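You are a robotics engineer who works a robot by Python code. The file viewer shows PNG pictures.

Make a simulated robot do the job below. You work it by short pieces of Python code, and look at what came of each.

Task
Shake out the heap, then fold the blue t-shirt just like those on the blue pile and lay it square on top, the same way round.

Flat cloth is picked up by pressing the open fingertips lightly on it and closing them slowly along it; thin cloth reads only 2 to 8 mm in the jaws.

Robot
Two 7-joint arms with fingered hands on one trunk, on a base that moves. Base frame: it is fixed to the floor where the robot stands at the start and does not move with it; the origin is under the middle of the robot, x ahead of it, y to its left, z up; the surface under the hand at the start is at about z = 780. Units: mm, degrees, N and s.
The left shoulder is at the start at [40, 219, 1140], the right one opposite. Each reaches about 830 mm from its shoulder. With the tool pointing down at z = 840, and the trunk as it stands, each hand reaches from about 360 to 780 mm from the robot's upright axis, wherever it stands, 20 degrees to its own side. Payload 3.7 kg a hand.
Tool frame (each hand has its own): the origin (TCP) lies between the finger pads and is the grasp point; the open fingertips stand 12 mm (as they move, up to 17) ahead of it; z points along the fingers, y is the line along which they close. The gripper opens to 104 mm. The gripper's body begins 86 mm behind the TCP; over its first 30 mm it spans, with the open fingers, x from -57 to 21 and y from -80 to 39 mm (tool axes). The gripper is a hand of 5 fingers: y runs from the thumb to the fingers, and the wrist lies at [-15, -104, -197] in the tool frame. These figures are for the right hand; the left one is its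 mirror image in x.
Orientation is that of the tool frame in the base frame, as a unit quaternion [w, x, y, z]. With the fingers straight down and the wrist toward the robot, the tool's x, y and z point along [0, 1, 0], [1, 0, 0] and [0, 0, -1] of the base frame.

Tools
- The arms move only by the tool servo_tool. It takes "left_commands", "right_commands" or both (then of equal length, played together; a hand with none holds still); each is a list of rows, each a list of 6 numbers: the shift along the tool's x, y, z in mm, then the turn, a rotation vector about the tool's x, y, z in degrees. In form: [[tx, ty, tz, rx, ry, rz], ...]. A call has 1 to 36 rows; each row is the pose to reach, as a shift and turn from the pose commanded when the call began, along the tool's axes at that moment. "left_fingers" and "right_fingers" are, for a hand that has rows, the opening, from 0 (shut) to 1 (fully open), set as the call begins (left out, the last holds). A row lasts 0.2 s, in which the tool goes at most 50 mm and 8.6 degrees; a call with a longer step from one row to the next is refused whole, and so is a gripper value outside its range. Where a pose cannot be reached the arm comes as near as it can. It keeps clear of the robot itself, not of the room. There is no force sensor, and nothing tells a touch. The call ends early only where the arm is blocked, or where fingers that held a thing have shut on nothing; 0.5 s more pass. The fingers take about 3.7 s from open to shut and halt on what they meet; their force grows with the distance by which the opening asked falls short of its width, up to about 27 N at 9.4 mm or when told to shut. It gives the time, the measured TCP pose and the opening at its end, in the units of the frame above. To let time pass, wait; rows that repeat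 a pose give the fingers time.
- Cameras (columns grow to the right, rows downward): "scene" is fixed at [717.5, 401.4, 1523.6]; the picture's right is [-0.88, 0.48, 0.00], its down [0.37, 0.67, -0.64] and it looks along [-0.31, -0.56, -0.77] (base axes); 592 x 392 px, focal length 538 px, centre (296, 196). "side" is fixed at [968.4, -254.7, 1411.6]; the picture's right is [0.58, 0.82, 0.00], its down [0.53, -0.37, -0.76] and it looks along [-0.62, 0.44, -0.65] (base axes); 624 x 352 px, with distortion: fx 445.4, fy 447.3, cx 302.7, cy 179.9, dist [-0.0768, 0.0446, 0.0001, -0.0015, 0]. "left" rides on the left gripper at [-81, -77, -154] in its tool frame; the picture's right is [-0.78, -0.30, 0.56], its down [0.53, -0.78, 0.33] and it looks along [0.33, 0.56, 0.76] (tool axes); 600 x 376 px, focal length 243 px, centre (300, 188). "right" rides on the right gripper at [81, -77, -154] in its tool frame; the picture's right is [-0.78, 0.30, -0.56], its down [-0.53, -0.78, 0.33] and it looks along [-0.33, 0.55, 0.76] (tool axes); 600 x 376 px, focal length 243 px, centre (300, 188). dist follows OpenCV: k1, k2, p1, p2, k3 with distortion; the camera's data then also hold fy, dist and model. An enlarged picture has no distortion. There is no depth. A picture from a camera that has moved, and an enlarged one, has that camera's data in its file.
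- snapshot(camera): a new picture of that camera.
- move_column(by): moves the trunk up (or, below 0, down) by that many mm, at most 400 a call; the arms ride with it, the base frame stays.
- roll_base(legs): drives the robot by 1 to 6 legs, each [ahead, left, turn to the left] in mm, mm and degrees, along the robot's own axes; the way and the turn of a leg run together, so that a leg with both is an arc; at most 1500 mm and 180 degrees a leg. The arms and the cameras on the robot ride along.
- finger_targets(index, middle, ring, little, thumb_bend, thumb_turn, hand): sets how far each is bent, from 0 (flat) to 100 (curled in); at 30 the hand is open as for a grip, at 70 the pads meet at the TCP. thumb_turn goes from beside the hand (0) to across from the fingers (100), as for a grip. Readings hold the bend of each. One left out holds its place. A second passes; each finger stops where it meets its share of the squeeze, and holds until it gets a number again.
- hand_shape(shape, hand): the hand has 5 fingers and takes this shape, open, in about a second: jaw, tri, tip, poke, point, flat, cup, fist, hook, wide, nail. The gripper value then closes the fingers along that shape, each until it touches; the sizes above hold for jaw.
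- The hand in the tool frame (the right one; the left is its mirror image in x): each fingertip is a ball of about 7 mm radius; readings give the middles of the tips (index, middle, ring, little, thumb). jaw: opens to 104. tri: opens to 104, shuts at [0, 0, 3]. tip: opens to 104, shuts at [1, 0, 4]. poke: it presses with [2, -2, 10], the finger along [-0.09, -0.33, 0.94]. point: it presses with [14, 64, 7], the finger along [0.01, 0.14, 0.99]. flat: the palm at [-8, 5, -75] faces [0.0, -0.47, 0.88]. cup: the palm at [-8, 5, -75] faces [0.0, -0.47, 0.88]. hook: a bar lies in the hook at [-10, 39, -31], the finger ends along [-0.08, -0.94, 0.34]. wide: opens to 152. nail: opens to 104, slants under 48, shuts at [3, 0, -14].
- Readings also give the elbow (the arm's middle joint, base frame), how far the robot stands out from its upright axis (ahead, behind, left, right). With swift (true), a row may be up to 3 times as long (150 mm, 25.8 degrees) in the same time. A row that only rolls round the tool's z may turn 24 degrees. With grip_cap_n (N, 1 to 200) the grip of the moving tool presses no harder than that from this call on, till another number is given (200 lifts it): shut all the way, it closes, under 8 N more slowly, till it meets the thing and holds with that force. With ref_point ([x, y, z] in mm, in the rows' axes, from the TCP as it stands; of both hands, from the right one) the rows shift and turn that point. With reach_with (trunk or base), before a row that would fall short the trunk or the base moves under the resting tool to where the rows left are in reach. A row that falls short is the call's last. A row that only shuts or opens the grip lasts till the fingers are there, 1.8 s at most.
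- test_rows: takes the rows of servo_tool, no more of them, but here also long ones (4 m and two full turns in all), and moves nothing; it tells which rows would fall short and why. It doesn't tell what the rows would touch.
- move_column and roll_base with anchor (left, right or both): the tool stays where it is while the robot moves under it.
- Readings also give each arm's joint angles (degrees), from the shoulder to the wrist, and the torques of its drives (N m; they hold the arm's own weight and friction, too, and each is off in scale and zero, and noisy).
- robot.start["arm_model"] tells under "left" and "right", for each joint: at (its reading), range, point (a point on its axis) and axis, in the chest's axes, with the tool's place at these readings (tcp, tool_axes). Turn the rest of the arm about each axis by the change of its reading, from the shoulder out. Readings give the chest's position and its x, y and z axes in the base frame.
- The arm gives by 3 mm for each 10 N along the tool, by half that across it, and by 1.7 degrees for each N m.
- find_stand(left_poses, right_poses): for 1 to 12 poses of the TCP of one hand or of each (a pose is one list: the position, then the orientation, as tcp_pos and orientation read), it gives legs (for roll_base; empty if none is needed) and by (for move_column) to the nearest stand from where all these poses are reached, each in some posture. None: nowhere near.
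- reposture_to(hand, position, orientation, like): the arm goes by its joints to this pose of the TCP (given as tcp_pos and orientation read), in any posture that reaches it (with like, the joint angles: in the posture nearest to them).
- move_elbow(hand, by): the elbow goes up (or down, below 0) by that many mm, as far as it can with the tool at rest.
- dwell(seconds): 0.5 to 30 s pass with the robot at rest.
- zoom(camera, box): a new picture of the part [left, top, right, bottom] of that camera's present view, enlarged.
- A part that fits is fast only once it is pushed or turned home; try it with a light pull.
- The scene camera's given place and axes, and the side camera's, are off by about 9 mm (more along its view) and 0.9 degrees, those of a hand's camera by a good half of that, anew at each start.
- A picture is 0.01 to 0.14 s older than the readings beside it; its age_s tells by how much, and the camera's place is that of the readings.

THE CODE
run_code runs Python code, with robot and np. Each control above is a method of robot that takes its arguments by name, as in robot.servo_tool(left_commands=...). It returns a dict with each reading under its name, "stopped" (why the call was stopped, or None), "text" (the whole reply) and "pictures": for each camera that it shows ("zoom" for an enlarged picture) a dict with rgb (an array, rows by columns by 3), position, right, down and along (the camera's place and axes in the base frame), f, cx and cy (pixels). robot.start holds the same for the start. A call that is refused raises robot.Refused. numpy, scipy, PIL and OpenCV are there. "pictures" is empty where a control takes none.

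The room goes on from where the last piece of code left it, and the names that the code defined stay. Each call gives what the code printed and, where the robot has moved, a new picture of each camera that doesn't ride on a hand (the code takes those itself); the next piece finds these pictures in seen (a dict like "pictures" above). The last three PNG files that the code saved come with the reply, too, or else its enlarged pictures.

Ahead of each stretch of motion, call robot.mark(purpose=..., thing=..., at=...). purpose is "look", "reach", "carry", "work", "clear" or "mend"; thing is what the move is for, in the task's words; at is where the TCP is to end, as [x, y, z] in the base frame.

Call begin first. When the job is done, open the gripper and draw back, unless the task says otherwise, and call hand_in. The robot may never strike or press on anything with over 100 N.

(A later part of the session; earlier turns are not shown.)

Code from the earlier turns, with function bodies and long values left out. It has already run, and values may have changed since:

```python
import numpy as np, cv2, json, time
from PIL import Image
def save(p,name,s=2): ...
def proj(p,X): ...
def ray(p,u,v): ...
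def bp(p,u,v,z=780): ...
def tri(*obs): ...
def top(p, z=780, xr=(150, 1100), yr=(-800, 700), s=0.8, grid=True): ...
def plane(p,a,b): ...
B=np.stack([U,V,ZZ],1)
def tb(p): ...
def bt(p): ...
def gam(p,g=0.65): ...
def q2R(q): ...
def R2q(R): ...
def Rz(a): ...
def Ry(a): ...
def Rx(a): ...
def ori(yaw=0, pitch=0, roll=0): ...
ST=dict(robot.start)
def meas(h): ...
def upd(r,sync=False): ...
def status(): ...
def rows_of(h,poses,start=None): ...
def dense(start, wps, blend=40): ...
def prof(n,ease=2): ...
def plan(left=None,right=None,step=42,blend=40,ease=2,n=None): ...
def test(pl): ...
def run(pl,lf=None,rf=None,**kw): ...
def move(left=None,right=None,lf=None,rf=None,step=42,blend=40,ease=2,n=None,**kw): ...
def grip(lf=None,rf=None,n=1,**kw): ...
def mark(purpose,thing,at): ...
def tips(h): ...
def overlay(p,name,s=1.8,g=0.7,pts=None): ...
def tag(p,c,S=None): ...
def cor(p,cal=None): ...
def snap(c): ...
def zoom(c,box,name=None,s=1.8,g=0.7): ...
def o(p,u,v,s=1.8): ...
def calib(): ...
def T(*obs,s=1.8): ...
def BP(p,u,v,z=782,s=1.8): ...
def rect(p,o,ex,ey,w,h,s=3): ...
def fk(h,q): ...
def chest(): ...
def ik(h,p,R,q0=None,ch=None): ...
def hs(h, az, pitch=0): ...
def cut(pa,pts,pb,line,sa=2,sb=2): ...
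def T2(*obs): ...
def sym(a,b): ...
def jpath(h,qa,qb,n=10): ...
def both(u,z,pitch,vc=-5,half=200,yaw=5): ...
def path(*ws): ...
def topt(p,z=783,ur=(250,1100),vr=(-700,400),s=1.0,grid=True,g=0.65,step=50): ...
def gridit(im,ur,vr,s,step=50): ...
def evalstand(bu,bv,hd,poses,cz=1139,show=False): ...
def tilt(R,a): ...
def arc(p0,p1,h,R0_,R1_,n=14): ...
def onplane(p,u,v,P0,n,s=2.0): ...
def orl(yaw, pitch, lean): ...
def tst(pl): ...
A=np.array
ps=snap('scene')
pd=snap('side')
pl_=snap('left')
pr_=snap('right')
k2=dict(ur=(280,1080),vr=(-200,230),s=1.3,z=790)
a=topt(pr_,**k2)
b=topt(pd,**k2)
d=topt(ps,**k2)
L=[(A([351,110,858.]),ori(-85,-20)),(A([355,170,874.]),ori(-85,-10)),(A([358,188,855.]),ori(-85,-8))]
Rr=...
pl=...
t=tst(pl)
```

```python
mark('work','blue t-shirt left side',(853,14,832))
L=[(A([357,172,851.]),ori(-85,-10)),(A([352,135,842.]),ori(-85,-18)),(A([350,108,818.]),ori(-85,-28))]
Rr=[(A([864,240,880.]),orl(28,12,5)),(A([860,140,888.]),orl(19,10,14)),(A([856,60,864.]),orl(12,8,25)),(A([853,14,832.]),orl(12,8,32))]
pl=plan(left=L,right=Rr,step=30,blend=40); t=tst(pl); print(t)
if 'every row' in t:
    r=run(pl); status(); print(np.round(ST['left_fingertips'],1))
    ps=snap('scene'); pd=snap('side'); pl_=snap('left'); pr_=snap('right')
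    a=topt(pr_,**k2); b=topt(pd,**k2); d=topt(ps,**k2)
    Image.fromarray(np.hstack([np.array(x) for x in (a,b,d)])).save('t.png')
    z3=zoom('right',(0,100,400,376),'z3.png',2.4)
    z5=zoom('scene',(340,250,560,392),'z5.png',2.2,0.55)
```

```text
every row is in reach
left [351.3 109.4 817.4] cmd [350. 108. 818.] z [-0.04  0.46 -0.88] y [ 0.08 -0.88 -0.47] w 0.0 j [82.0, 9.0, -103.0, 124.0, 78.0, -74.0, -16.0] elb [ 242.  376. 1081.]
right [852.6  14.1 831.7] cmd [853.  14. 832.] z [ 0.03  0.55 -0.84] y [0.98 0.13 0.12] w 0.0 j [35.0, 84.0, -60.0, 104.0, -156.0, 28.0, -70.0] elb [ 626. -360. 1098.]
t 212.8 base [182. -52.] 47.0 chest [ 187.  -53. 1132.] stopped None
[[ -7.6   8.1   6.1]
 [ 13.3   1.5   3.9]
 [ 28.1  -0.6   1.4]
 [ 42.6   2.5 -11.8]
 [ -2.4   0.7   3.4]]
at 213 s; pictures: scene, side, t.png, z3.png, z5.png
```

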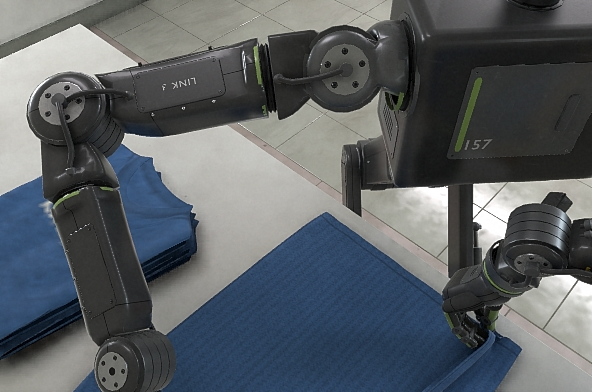

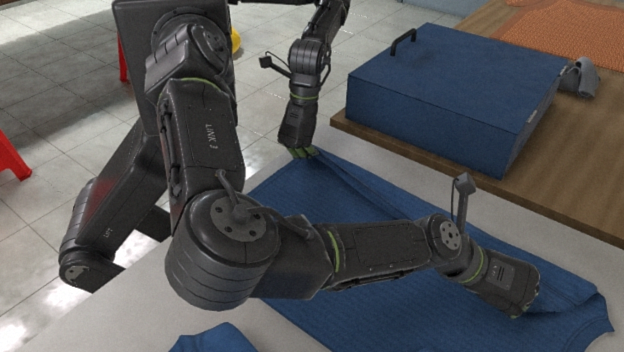

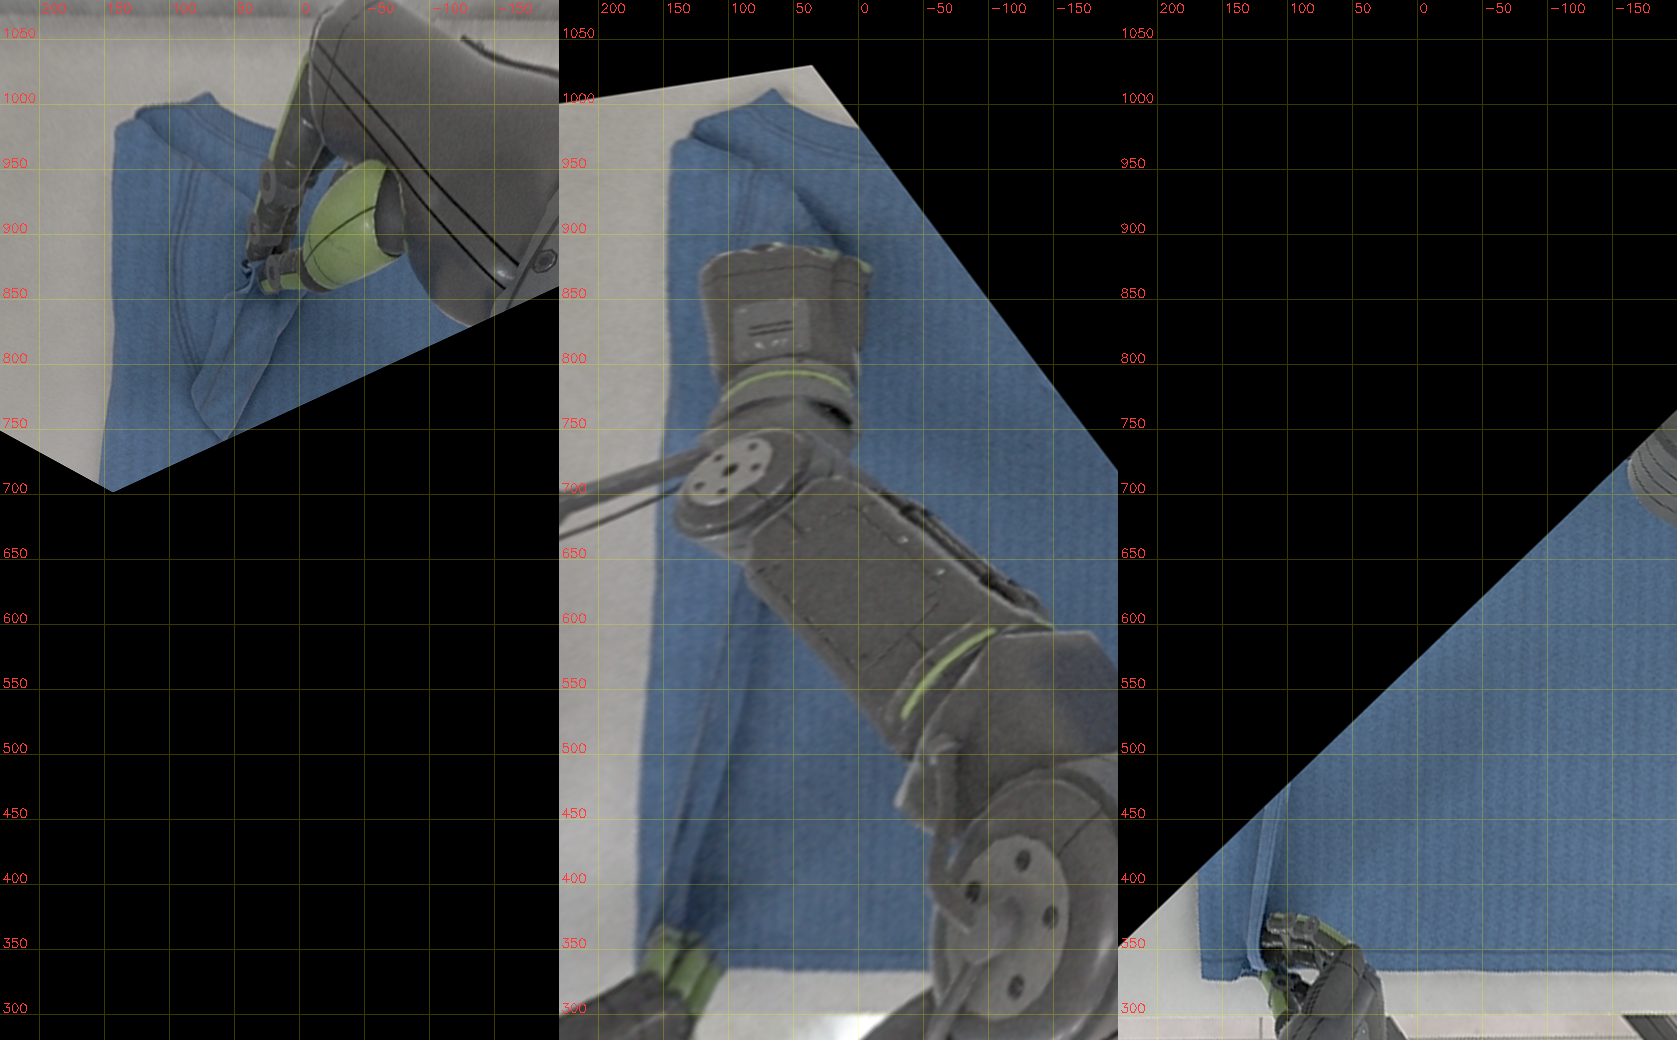

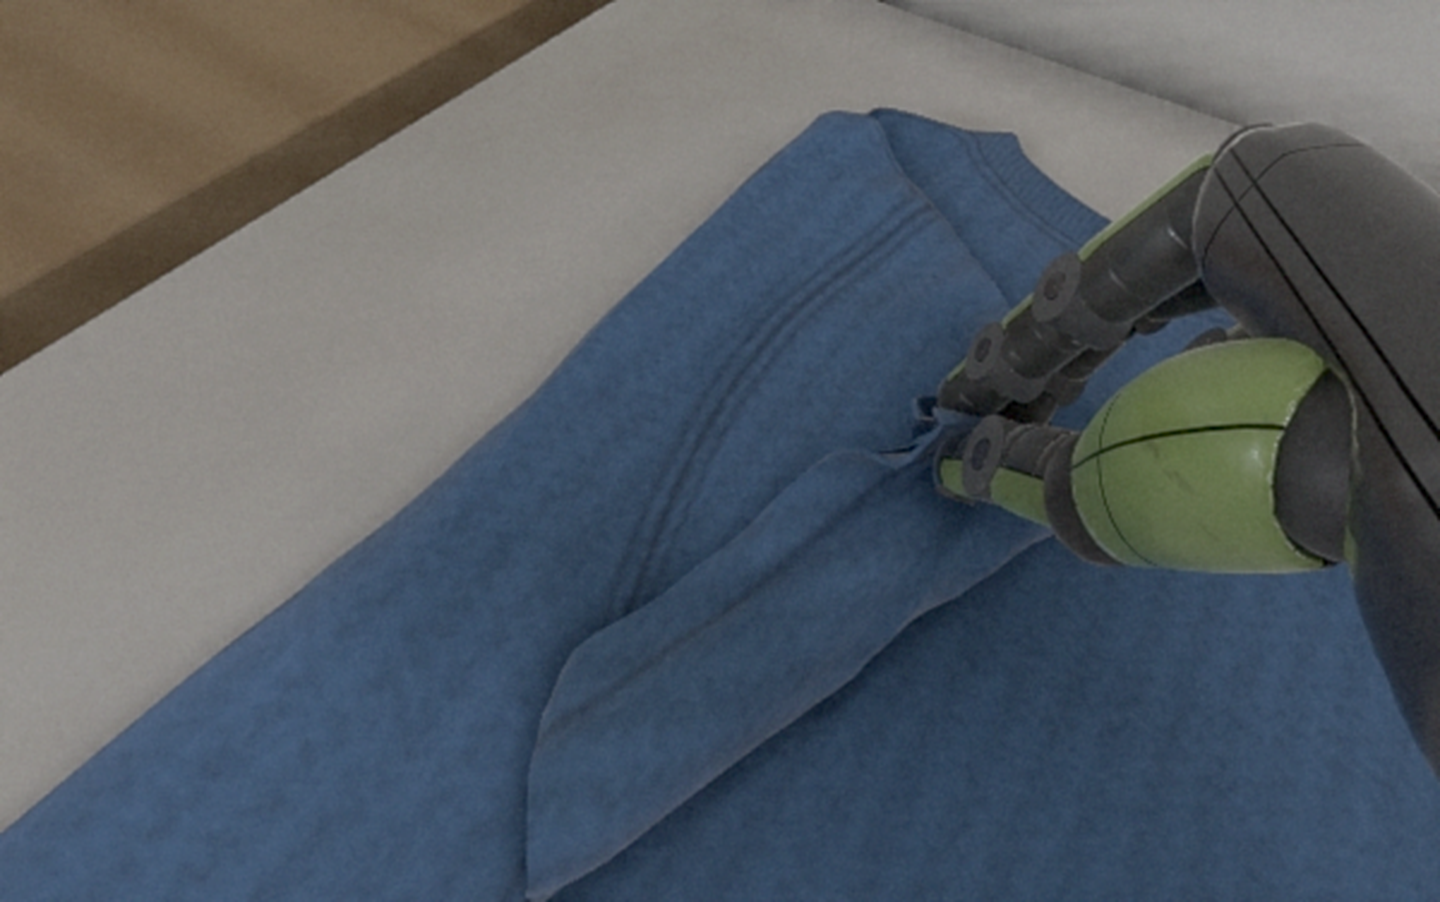

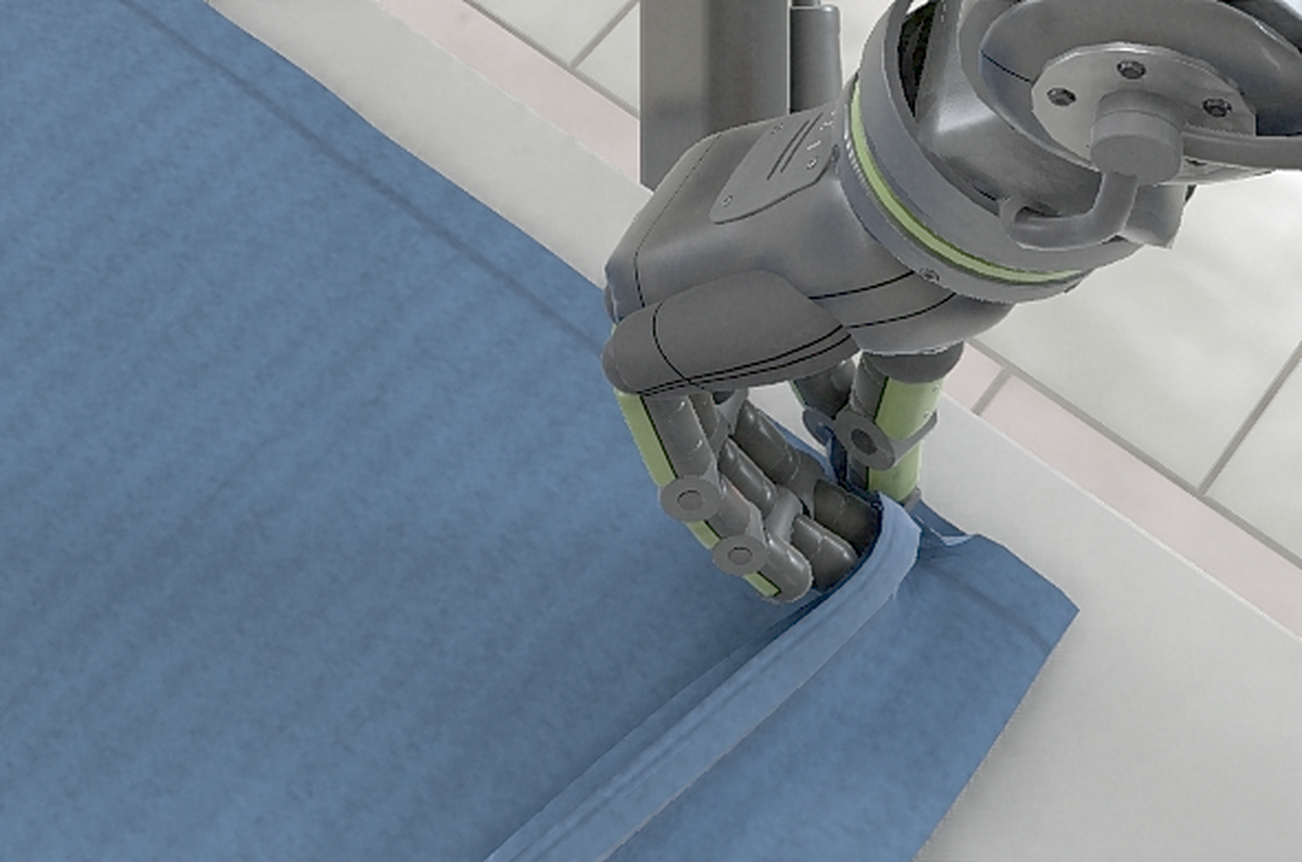

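```python
mark('work','blue t-shirt left side',(853,0,824))
r=move(left=[(A([349,104,812.]),ori(-85,-28))],right=[(A([853,0,824.]),orl(12,8,32))],n=2)
mark('clear','blue t-shirt left side',(850,-10,860))
r=grip(lf=0.2,rf=0.3)
pl=plan(left=[(A([352,55,812.]),ori(-85,-22)),(A([352,40,850.]),ori(-80,-12))],right=[(A([850,-15,830.]),orl(12,8,24)),(A([845,-15,862.]),orl(12,8,8))],step=22,blend=20); t=tst(pl); print(t)
if 'every row' in t:
    r=run(pl); status()
    z3=zoom('right',(0,100,400,376),'z3.png',2.4)
    z1=zoom('side',(280,100,624,352),'z1.png',2.4)
    z5=zoom('scene',(340,250,560,392),'z5.png',2.2,0.55)
```

```text
every row is in reach
left [353.3  41.1 848.7] cmd [352.  40. 850.] z [-0.04  0.21 -0.98] y [ 0.17 -0.96 -0.21] w 20.5 j [77.0, 9.0, -95.0, 126.0, 80.0, -68.0, -11.0] elb [ 238.  372. 1058.]
right [844.1 -14.5 861.2] cmd [845. -15. 862.] z [ 0.11  0.16 -0.98] y [0.97 0.19 0.14] w 32.8 j [42.0, 83.0, -56.0, 112.0, -144.0, 58.0, -96.0] elb [ 631. -353. 1100.]
t 217.3 base [182. -52.] 47.0 chest [ 187.  -53. 1132.] stopped None
at 217 s; pictures: scene, side, z3.png, z1.png, z5.png
```

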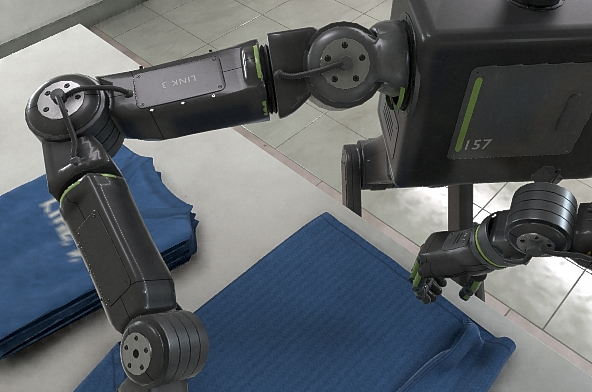

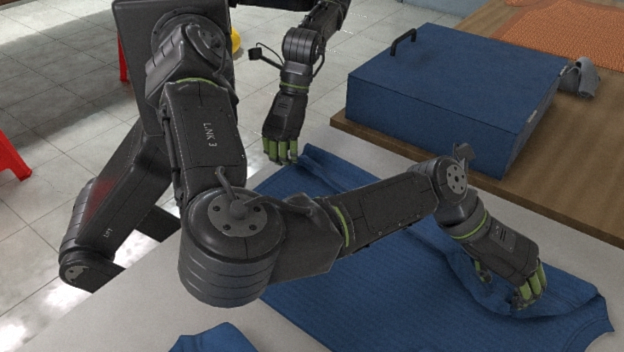

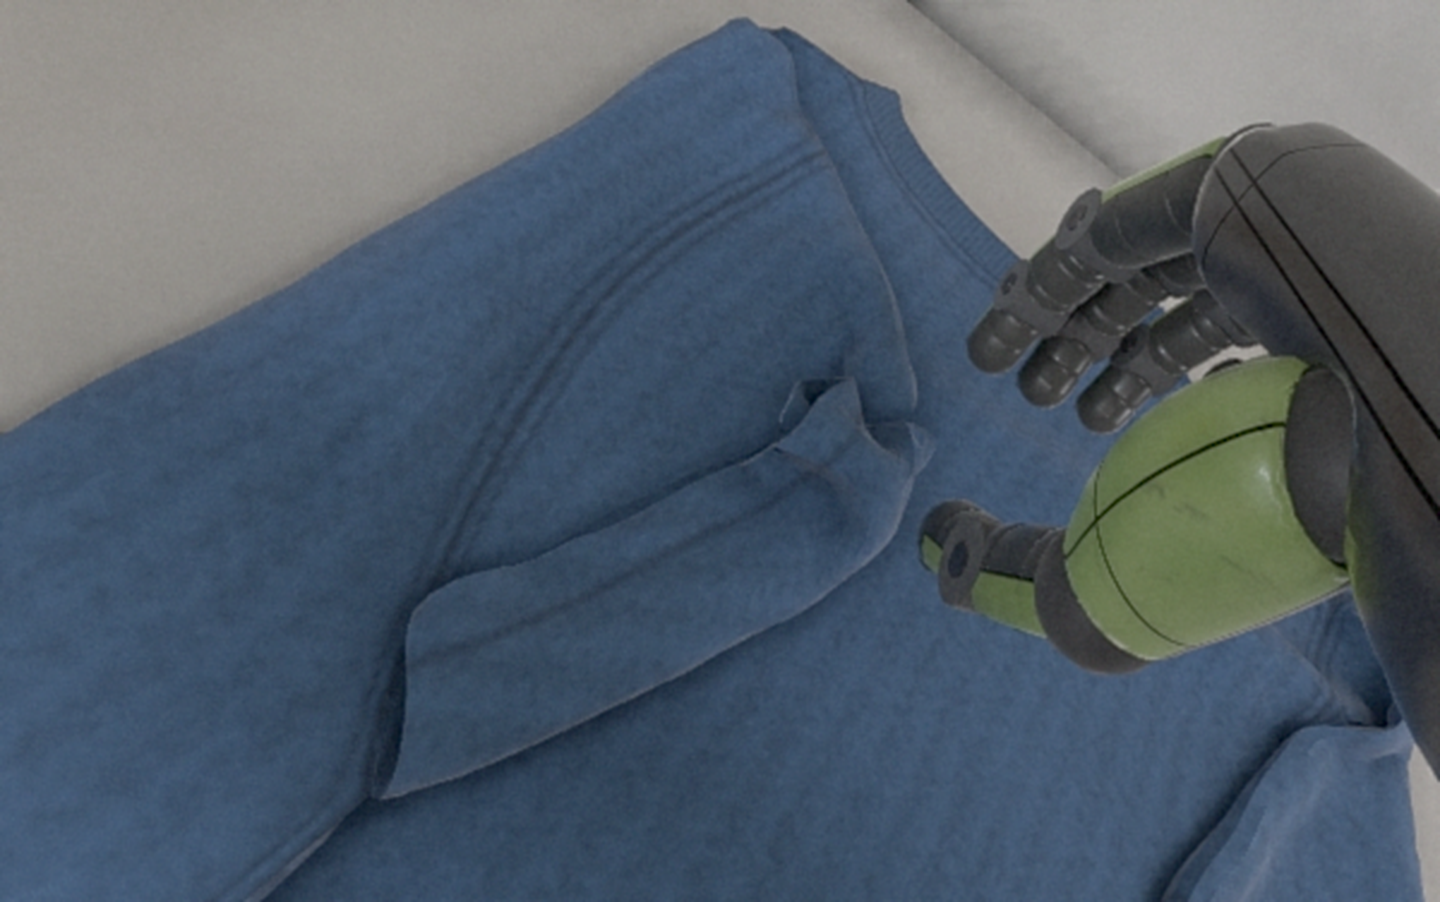

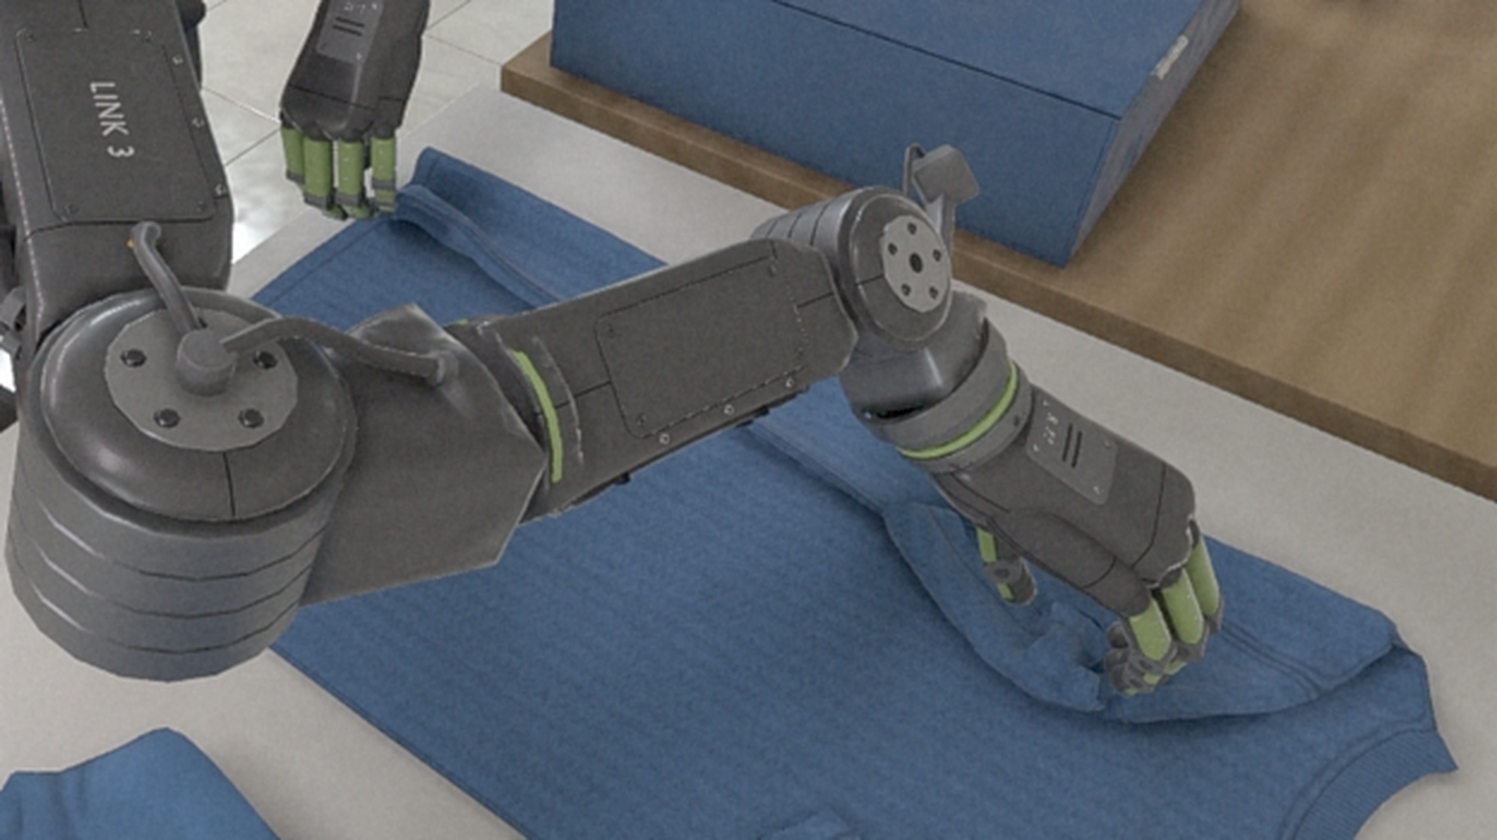

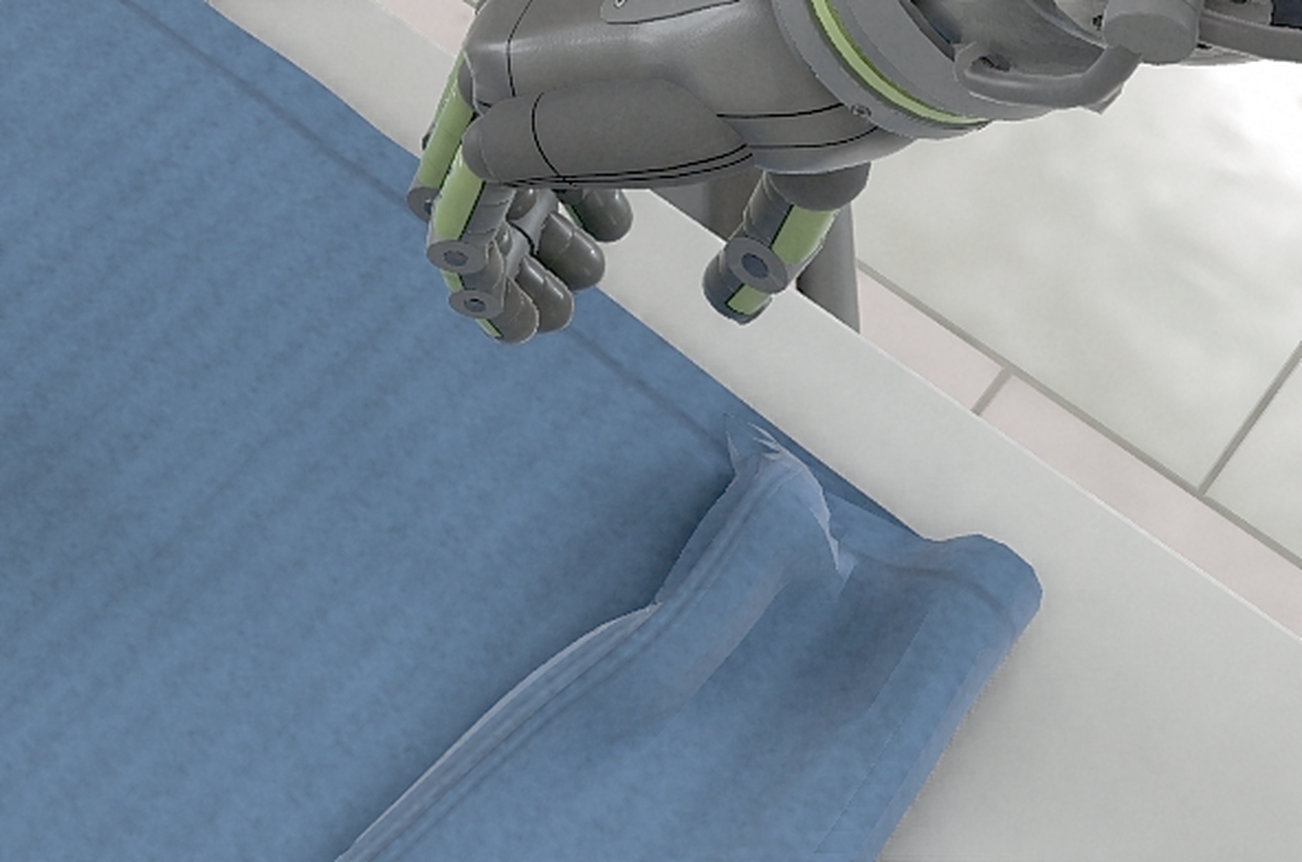

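```python
ps=snap('scene'); pd=snap('side'); pl_=snap('left'); pr_=snap('right')
k3=dict(ur=(280,1080),vr=(-200,230),s=1.3,z=795)
a=topt(pr_,**k3); b=topt(pd,**k3); d=topt(ps,**k3)
Image.fromarray(np.hstack([np.array(x) for x in (a,b,d)])).save('t.png')
z4=zoom('left',(130,190,400,376),'z4.png',2.2,0.6)
z2=zoom('side',(470,245,560,325),'z2.png',2.2,0.55)
```

```text
at 217 s; pictures: t.png, z4.png, z2.png
```

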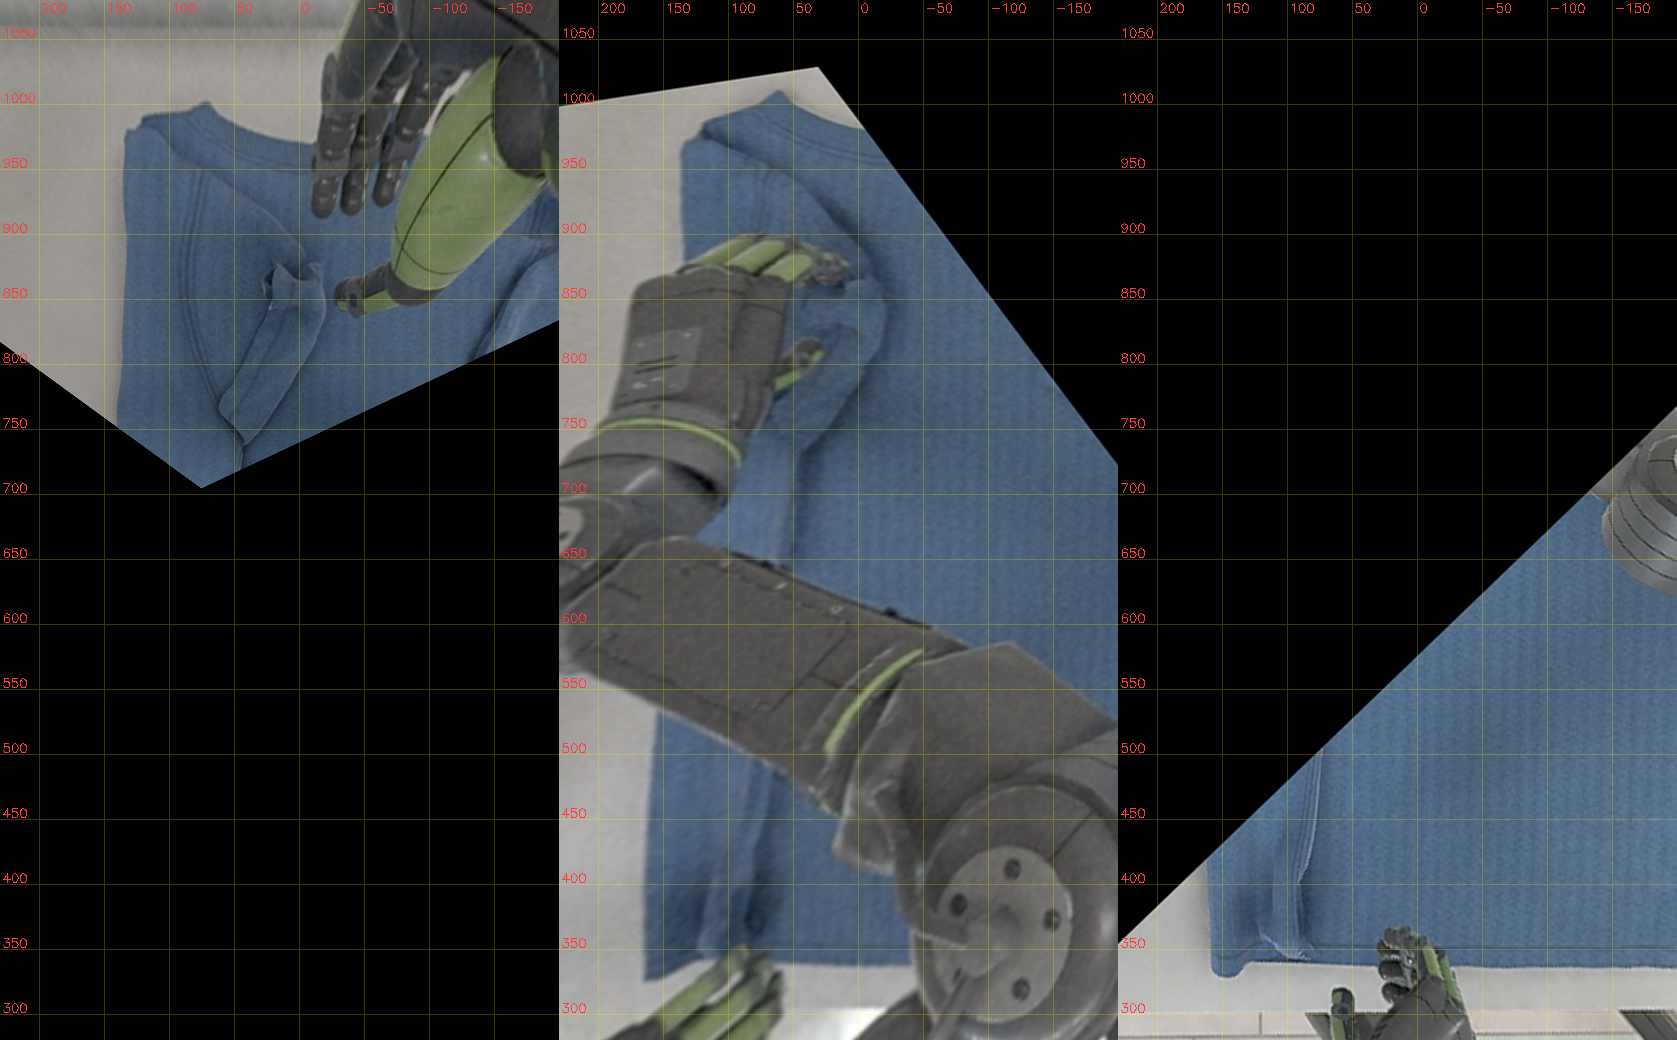

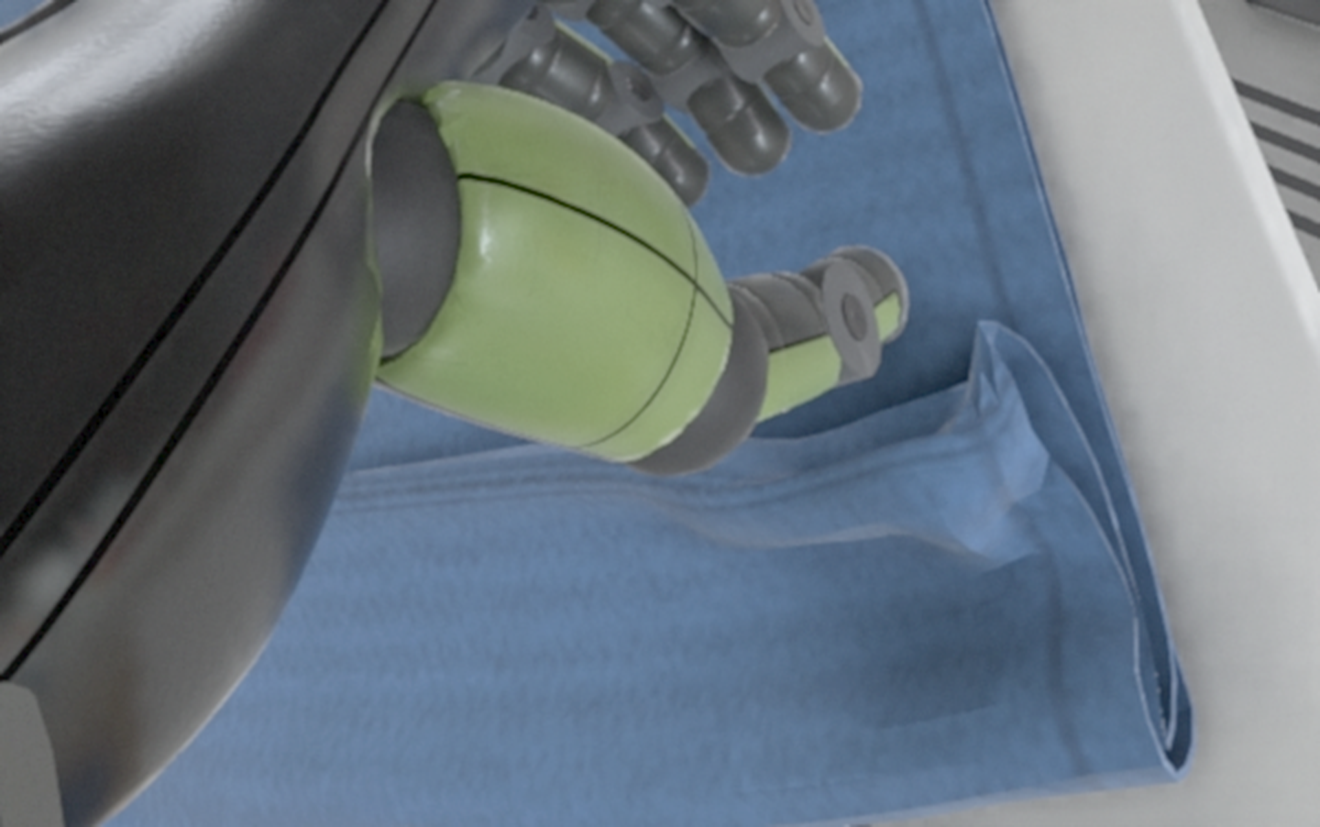

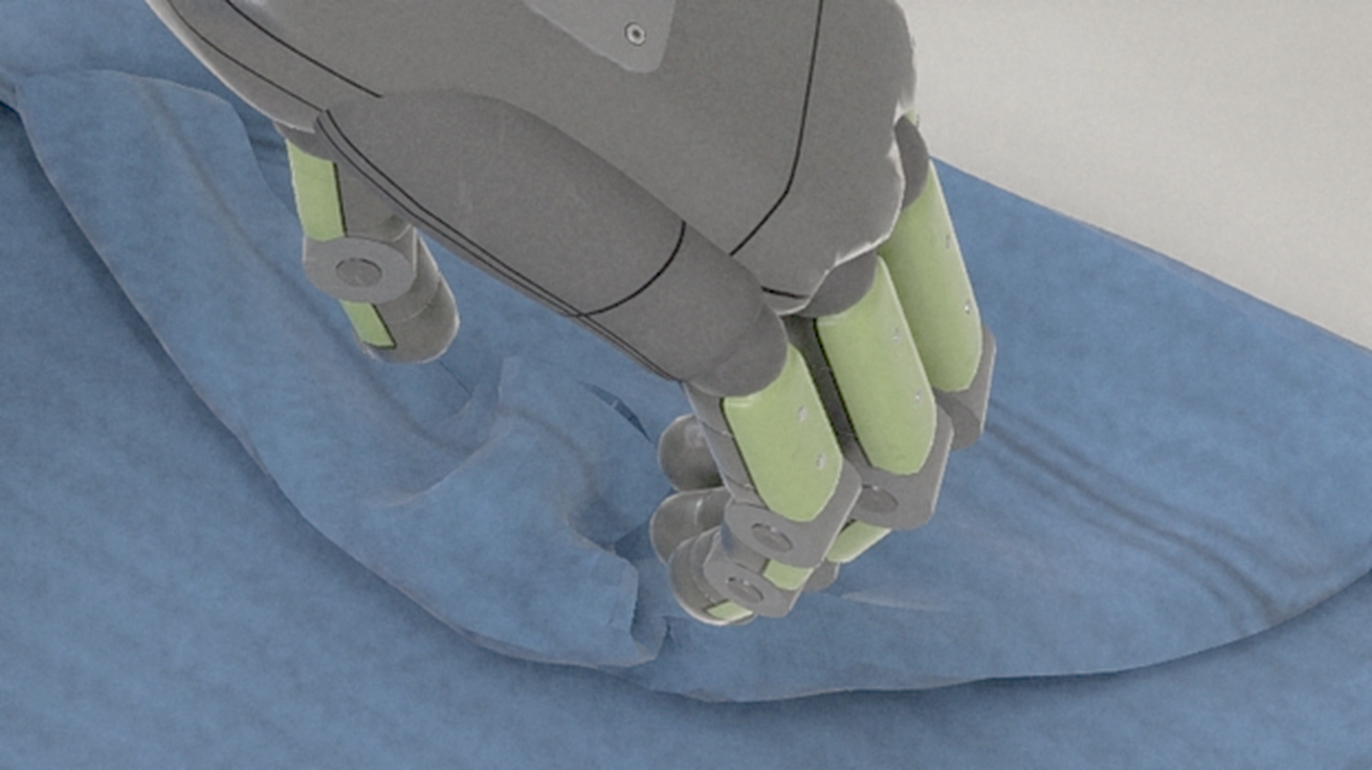

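```python
T2((z3,414,605,2.4),(z2,228,97,2.2))
T2((z3,778,445,2.4),(z2,507,357,2.2))
T2((z3,828,158,2.4),(z2,1272,622,2.2))
T2((z3,380,797,2.4),(z2,18,88,2.2))
T2((z3,412,668,2.4),(z2,140,82,2.2))
T2((z3,930,440,2.4),(z2,665,640,2.2))
T2((z4,985,322,2.2),(z5,728,418,2.2))
for yw,pt in [(65,-10),(55,-10),(45,-10),(35,-10)]:
    Rg=ori(yw,pt); d=A([-0.39,-0.92,0]); f0=A([822,58,0.])
    yv=Rg[:,1]; c=f0-33*A([yv[0],yv[1],0]); 
    pl=plan(right=[(A([c[0],c[1],835]),Rg),(A([c[0],c[1],811]),Rg),(A([c[0],c[1],813])+d*105,Rg),(A([c[0],c[1],850])+d*120,Rg)],step=22,blend=10)
    print(yw,c.round(),tst(pl))
```

```text
[766.7  61.9 799.4] [[1.5, -2.9], [-3.6, -0.3]]
[832.3  21.1 816.1] [[-0.4, 2.3], [3.9, -0.4]]
[953.3  71.4 788.4] [[-0.0, 0.7], [1.5, -0.6]]
[736.9  40.5 799.5] [[-2.0, 3.4], [3.2, 1.1]]
[755.1  51.9 804.1] [[-1.3, 2.5], [2.8, 0.6]]
[870.2 -13.4 806.7] [[0.3, -2.0], [-4.3, 0.7]]
[350.1  73.9 801.2] [[4.5, 9.5], [-7.0, -4.2]]
65 [808.  29.   0.] right hand would fall short: row 17, 18, 19, 20, 21, 22, 23, 24, 25 (row 17: joint 7 at its end (1 is at the shoulder); short by 7.0 mm and 2.0 degrees; another posture of the arm reaches the last pose; with reach_with the robot l
55 [803.  31.   0.] every row is in reach
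45 [799.  35.   0.] every row is in reach
35 [795.  39.   0.] every row is in reach
at 217 s; pictures: scene, side
```

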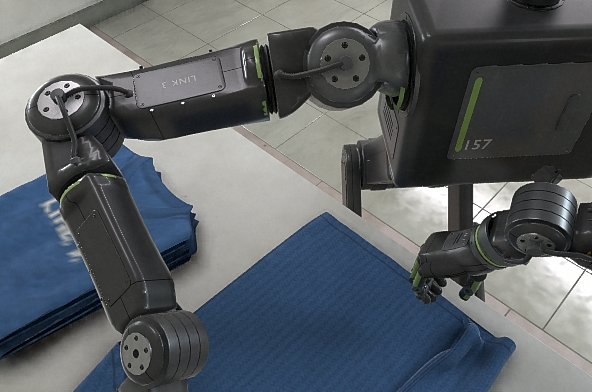

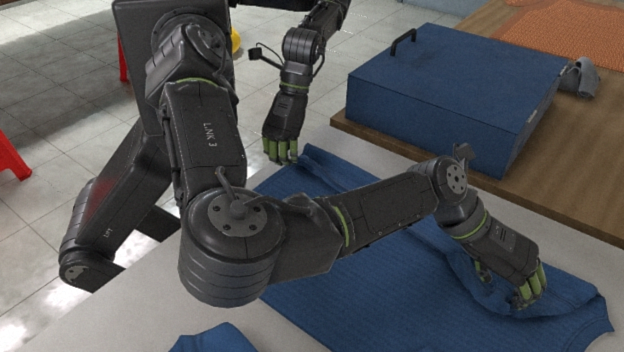

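```python
Rg=ori(55,-10); d=A([-0.39,-0.92,0]); c=A([801,25,0.])
mark('work','blue t-shirt left sleeve',tuple(c+d*100+[0,0,812]))
pl=plan(right=[(c+[4,0,850],Rg),(c+[0,0,809],Rg)],step=25,blend=15); t=tst(pl); print(t)
r=run(pl,rf=0.5)
status(); print((tips('right')@B).round())
z3=zoom('right',(100,100,400,376),'z3.png',2.2)
z2=zoom('side',(440,225,580,335),'z2.png',2.2,0.55)
```

```text
every row is in reach
left [353.4  41.6 848.9] cmd [352.  40. 850.] z [-0.04  0.21 -0.98] y [ 0.17 -0.96 -0.21] w 20.5 j [77.0, 9.0, -95.0, 126.0, 80.0, -68.0, -11.0] elb [ 239.  373. 1059.]
right [800.7  25.  808.5] cmd [801.  25. 809.] z [-0.1  -0.14 -0.99] y [ 0.57  0.81 -0.17] w 50.8 j [48.0, 72.0, -58.0, 97.0, -111.0, 57.0, -162.0] elb [ 652. -305. 1062.]
t 220.7 base [182. -52.] 47.0 chest [ 188.  -53. 1132.] stopped None
[[814.  55. 799.]
 [828.  45. 799.]
 [843.  35. 803.]
 [858.  32. 815.]
 [781.  -3. 811.]]
at 221 s; pictures: scene, side, z3.png, z2.png
```

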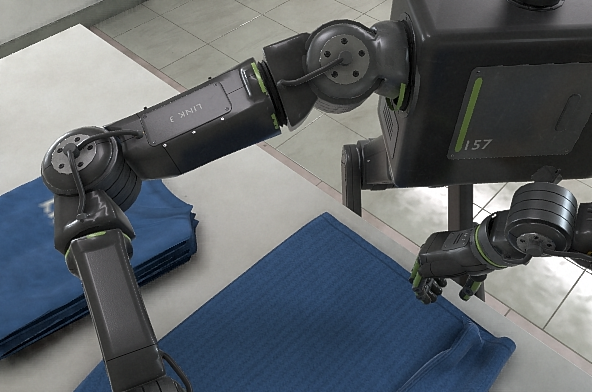

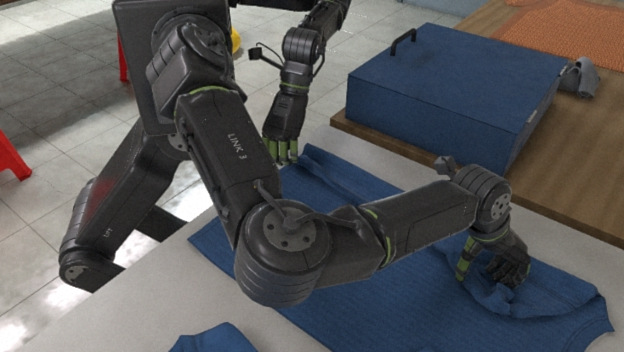

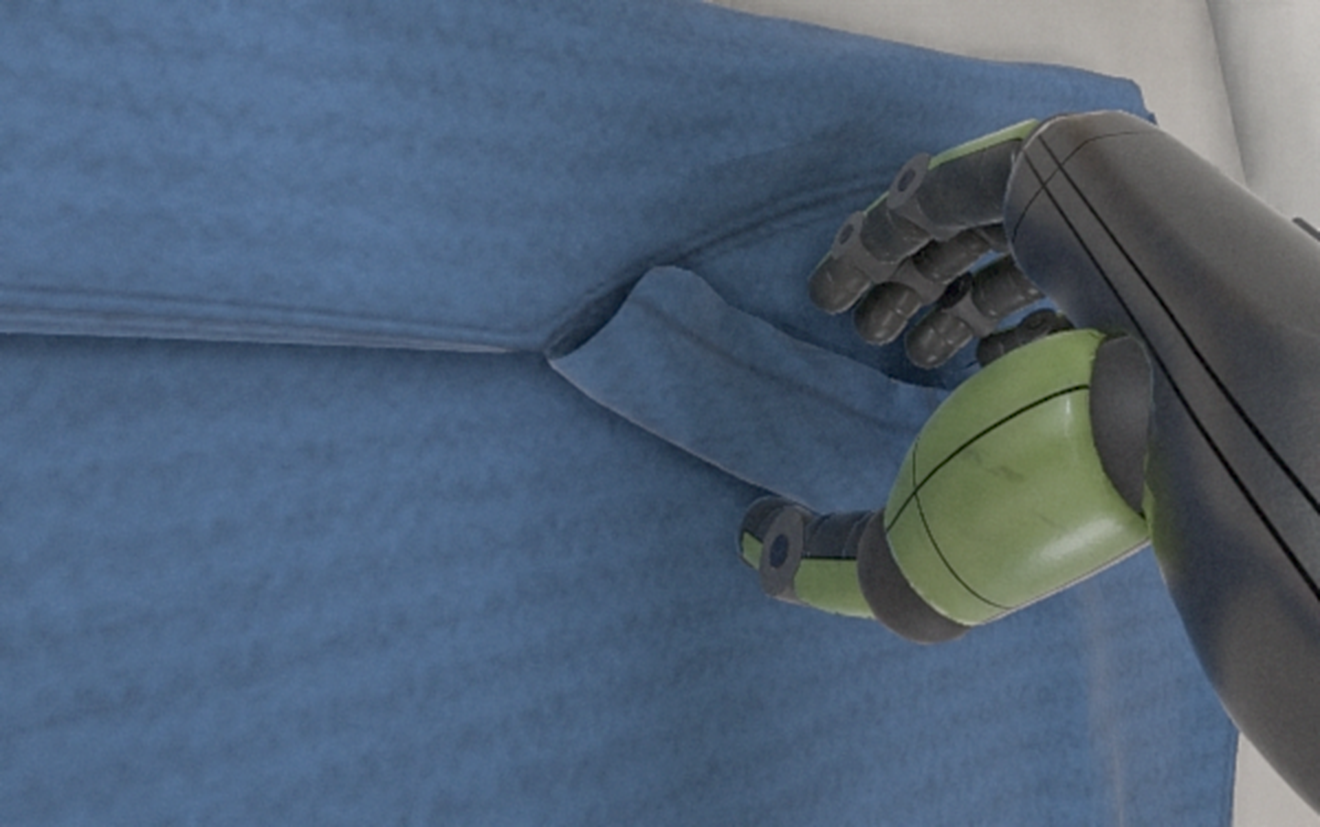

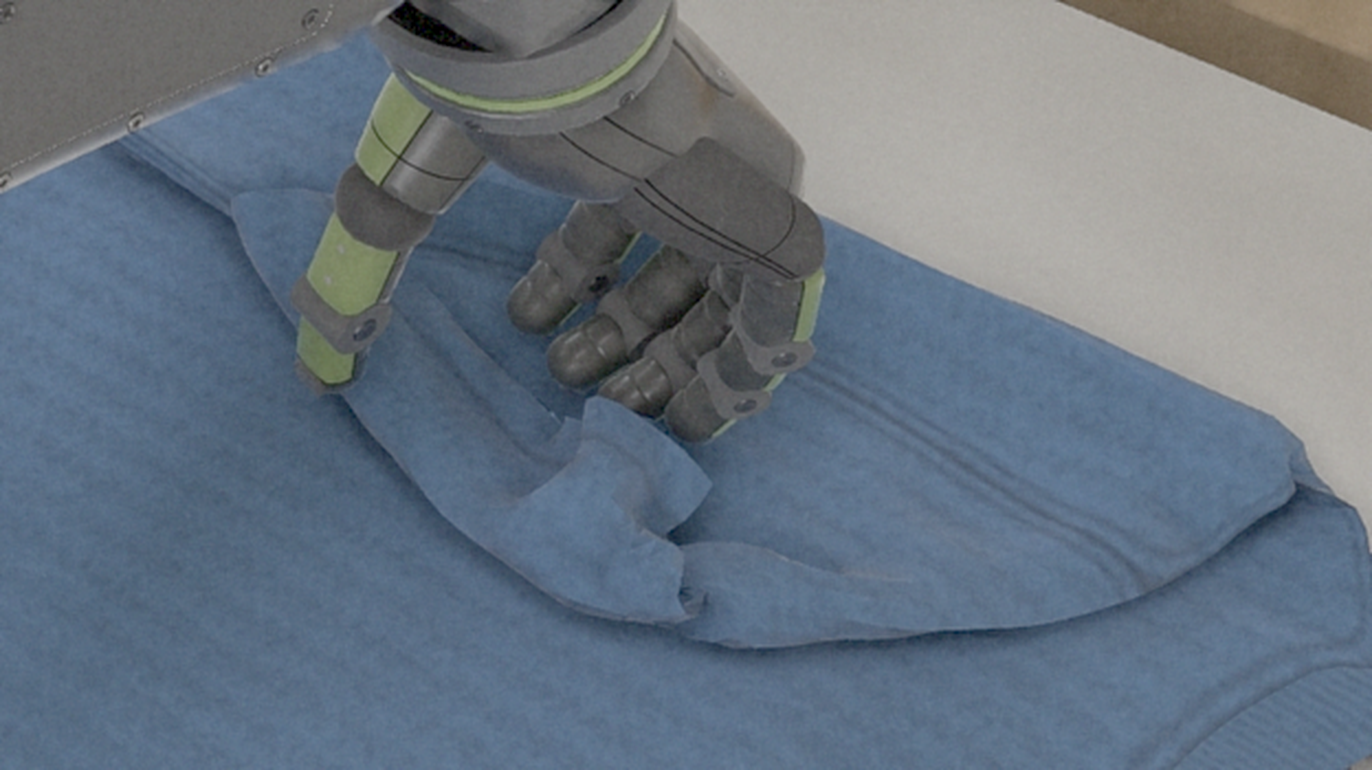

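```python
pl=plan(right=[(c+d*15+[0,0,807],Rg),(c+d*62+[0,0,808],Rg)],step=18,blend=10); t=tst(pl); print(t)
r=run(pl)
status()
z3=zoom('right',(100,60,400,376),'z3.png',2.2)
z2=zoom('side',(440,225,600,352),'z2.png',2.2,0.55)
```

```text
every row is in reach
left [353.4  41.6 848.8] cmd [352.  40. 850.] z [-0.04  0.21 -0.98] y [ 0.17 -0.96 -0.21] w 20.5 j [77.0, 9.0, -95.0, 126.0, 80.0, -68.0, -11.0] elb [ 239.  373. 1059.]
right [776.3 -31.5 807.1] cmd [776.8 -32.  808. ] z [-0.1  -0.14 -0.99] y [ 0.57  0.81 -0.17] w 50.8 j [41.0, 84.0, -58.0, 106.0, -109.0, 49.0, -161.0] elb [ 631. -354. 1099.]
t 222.4 base [182. -52.] 47.0 chest [ 187.  -53. 1132.] stopped None
at 223 s; pictures: scene, side, z3.png, z2.png
```

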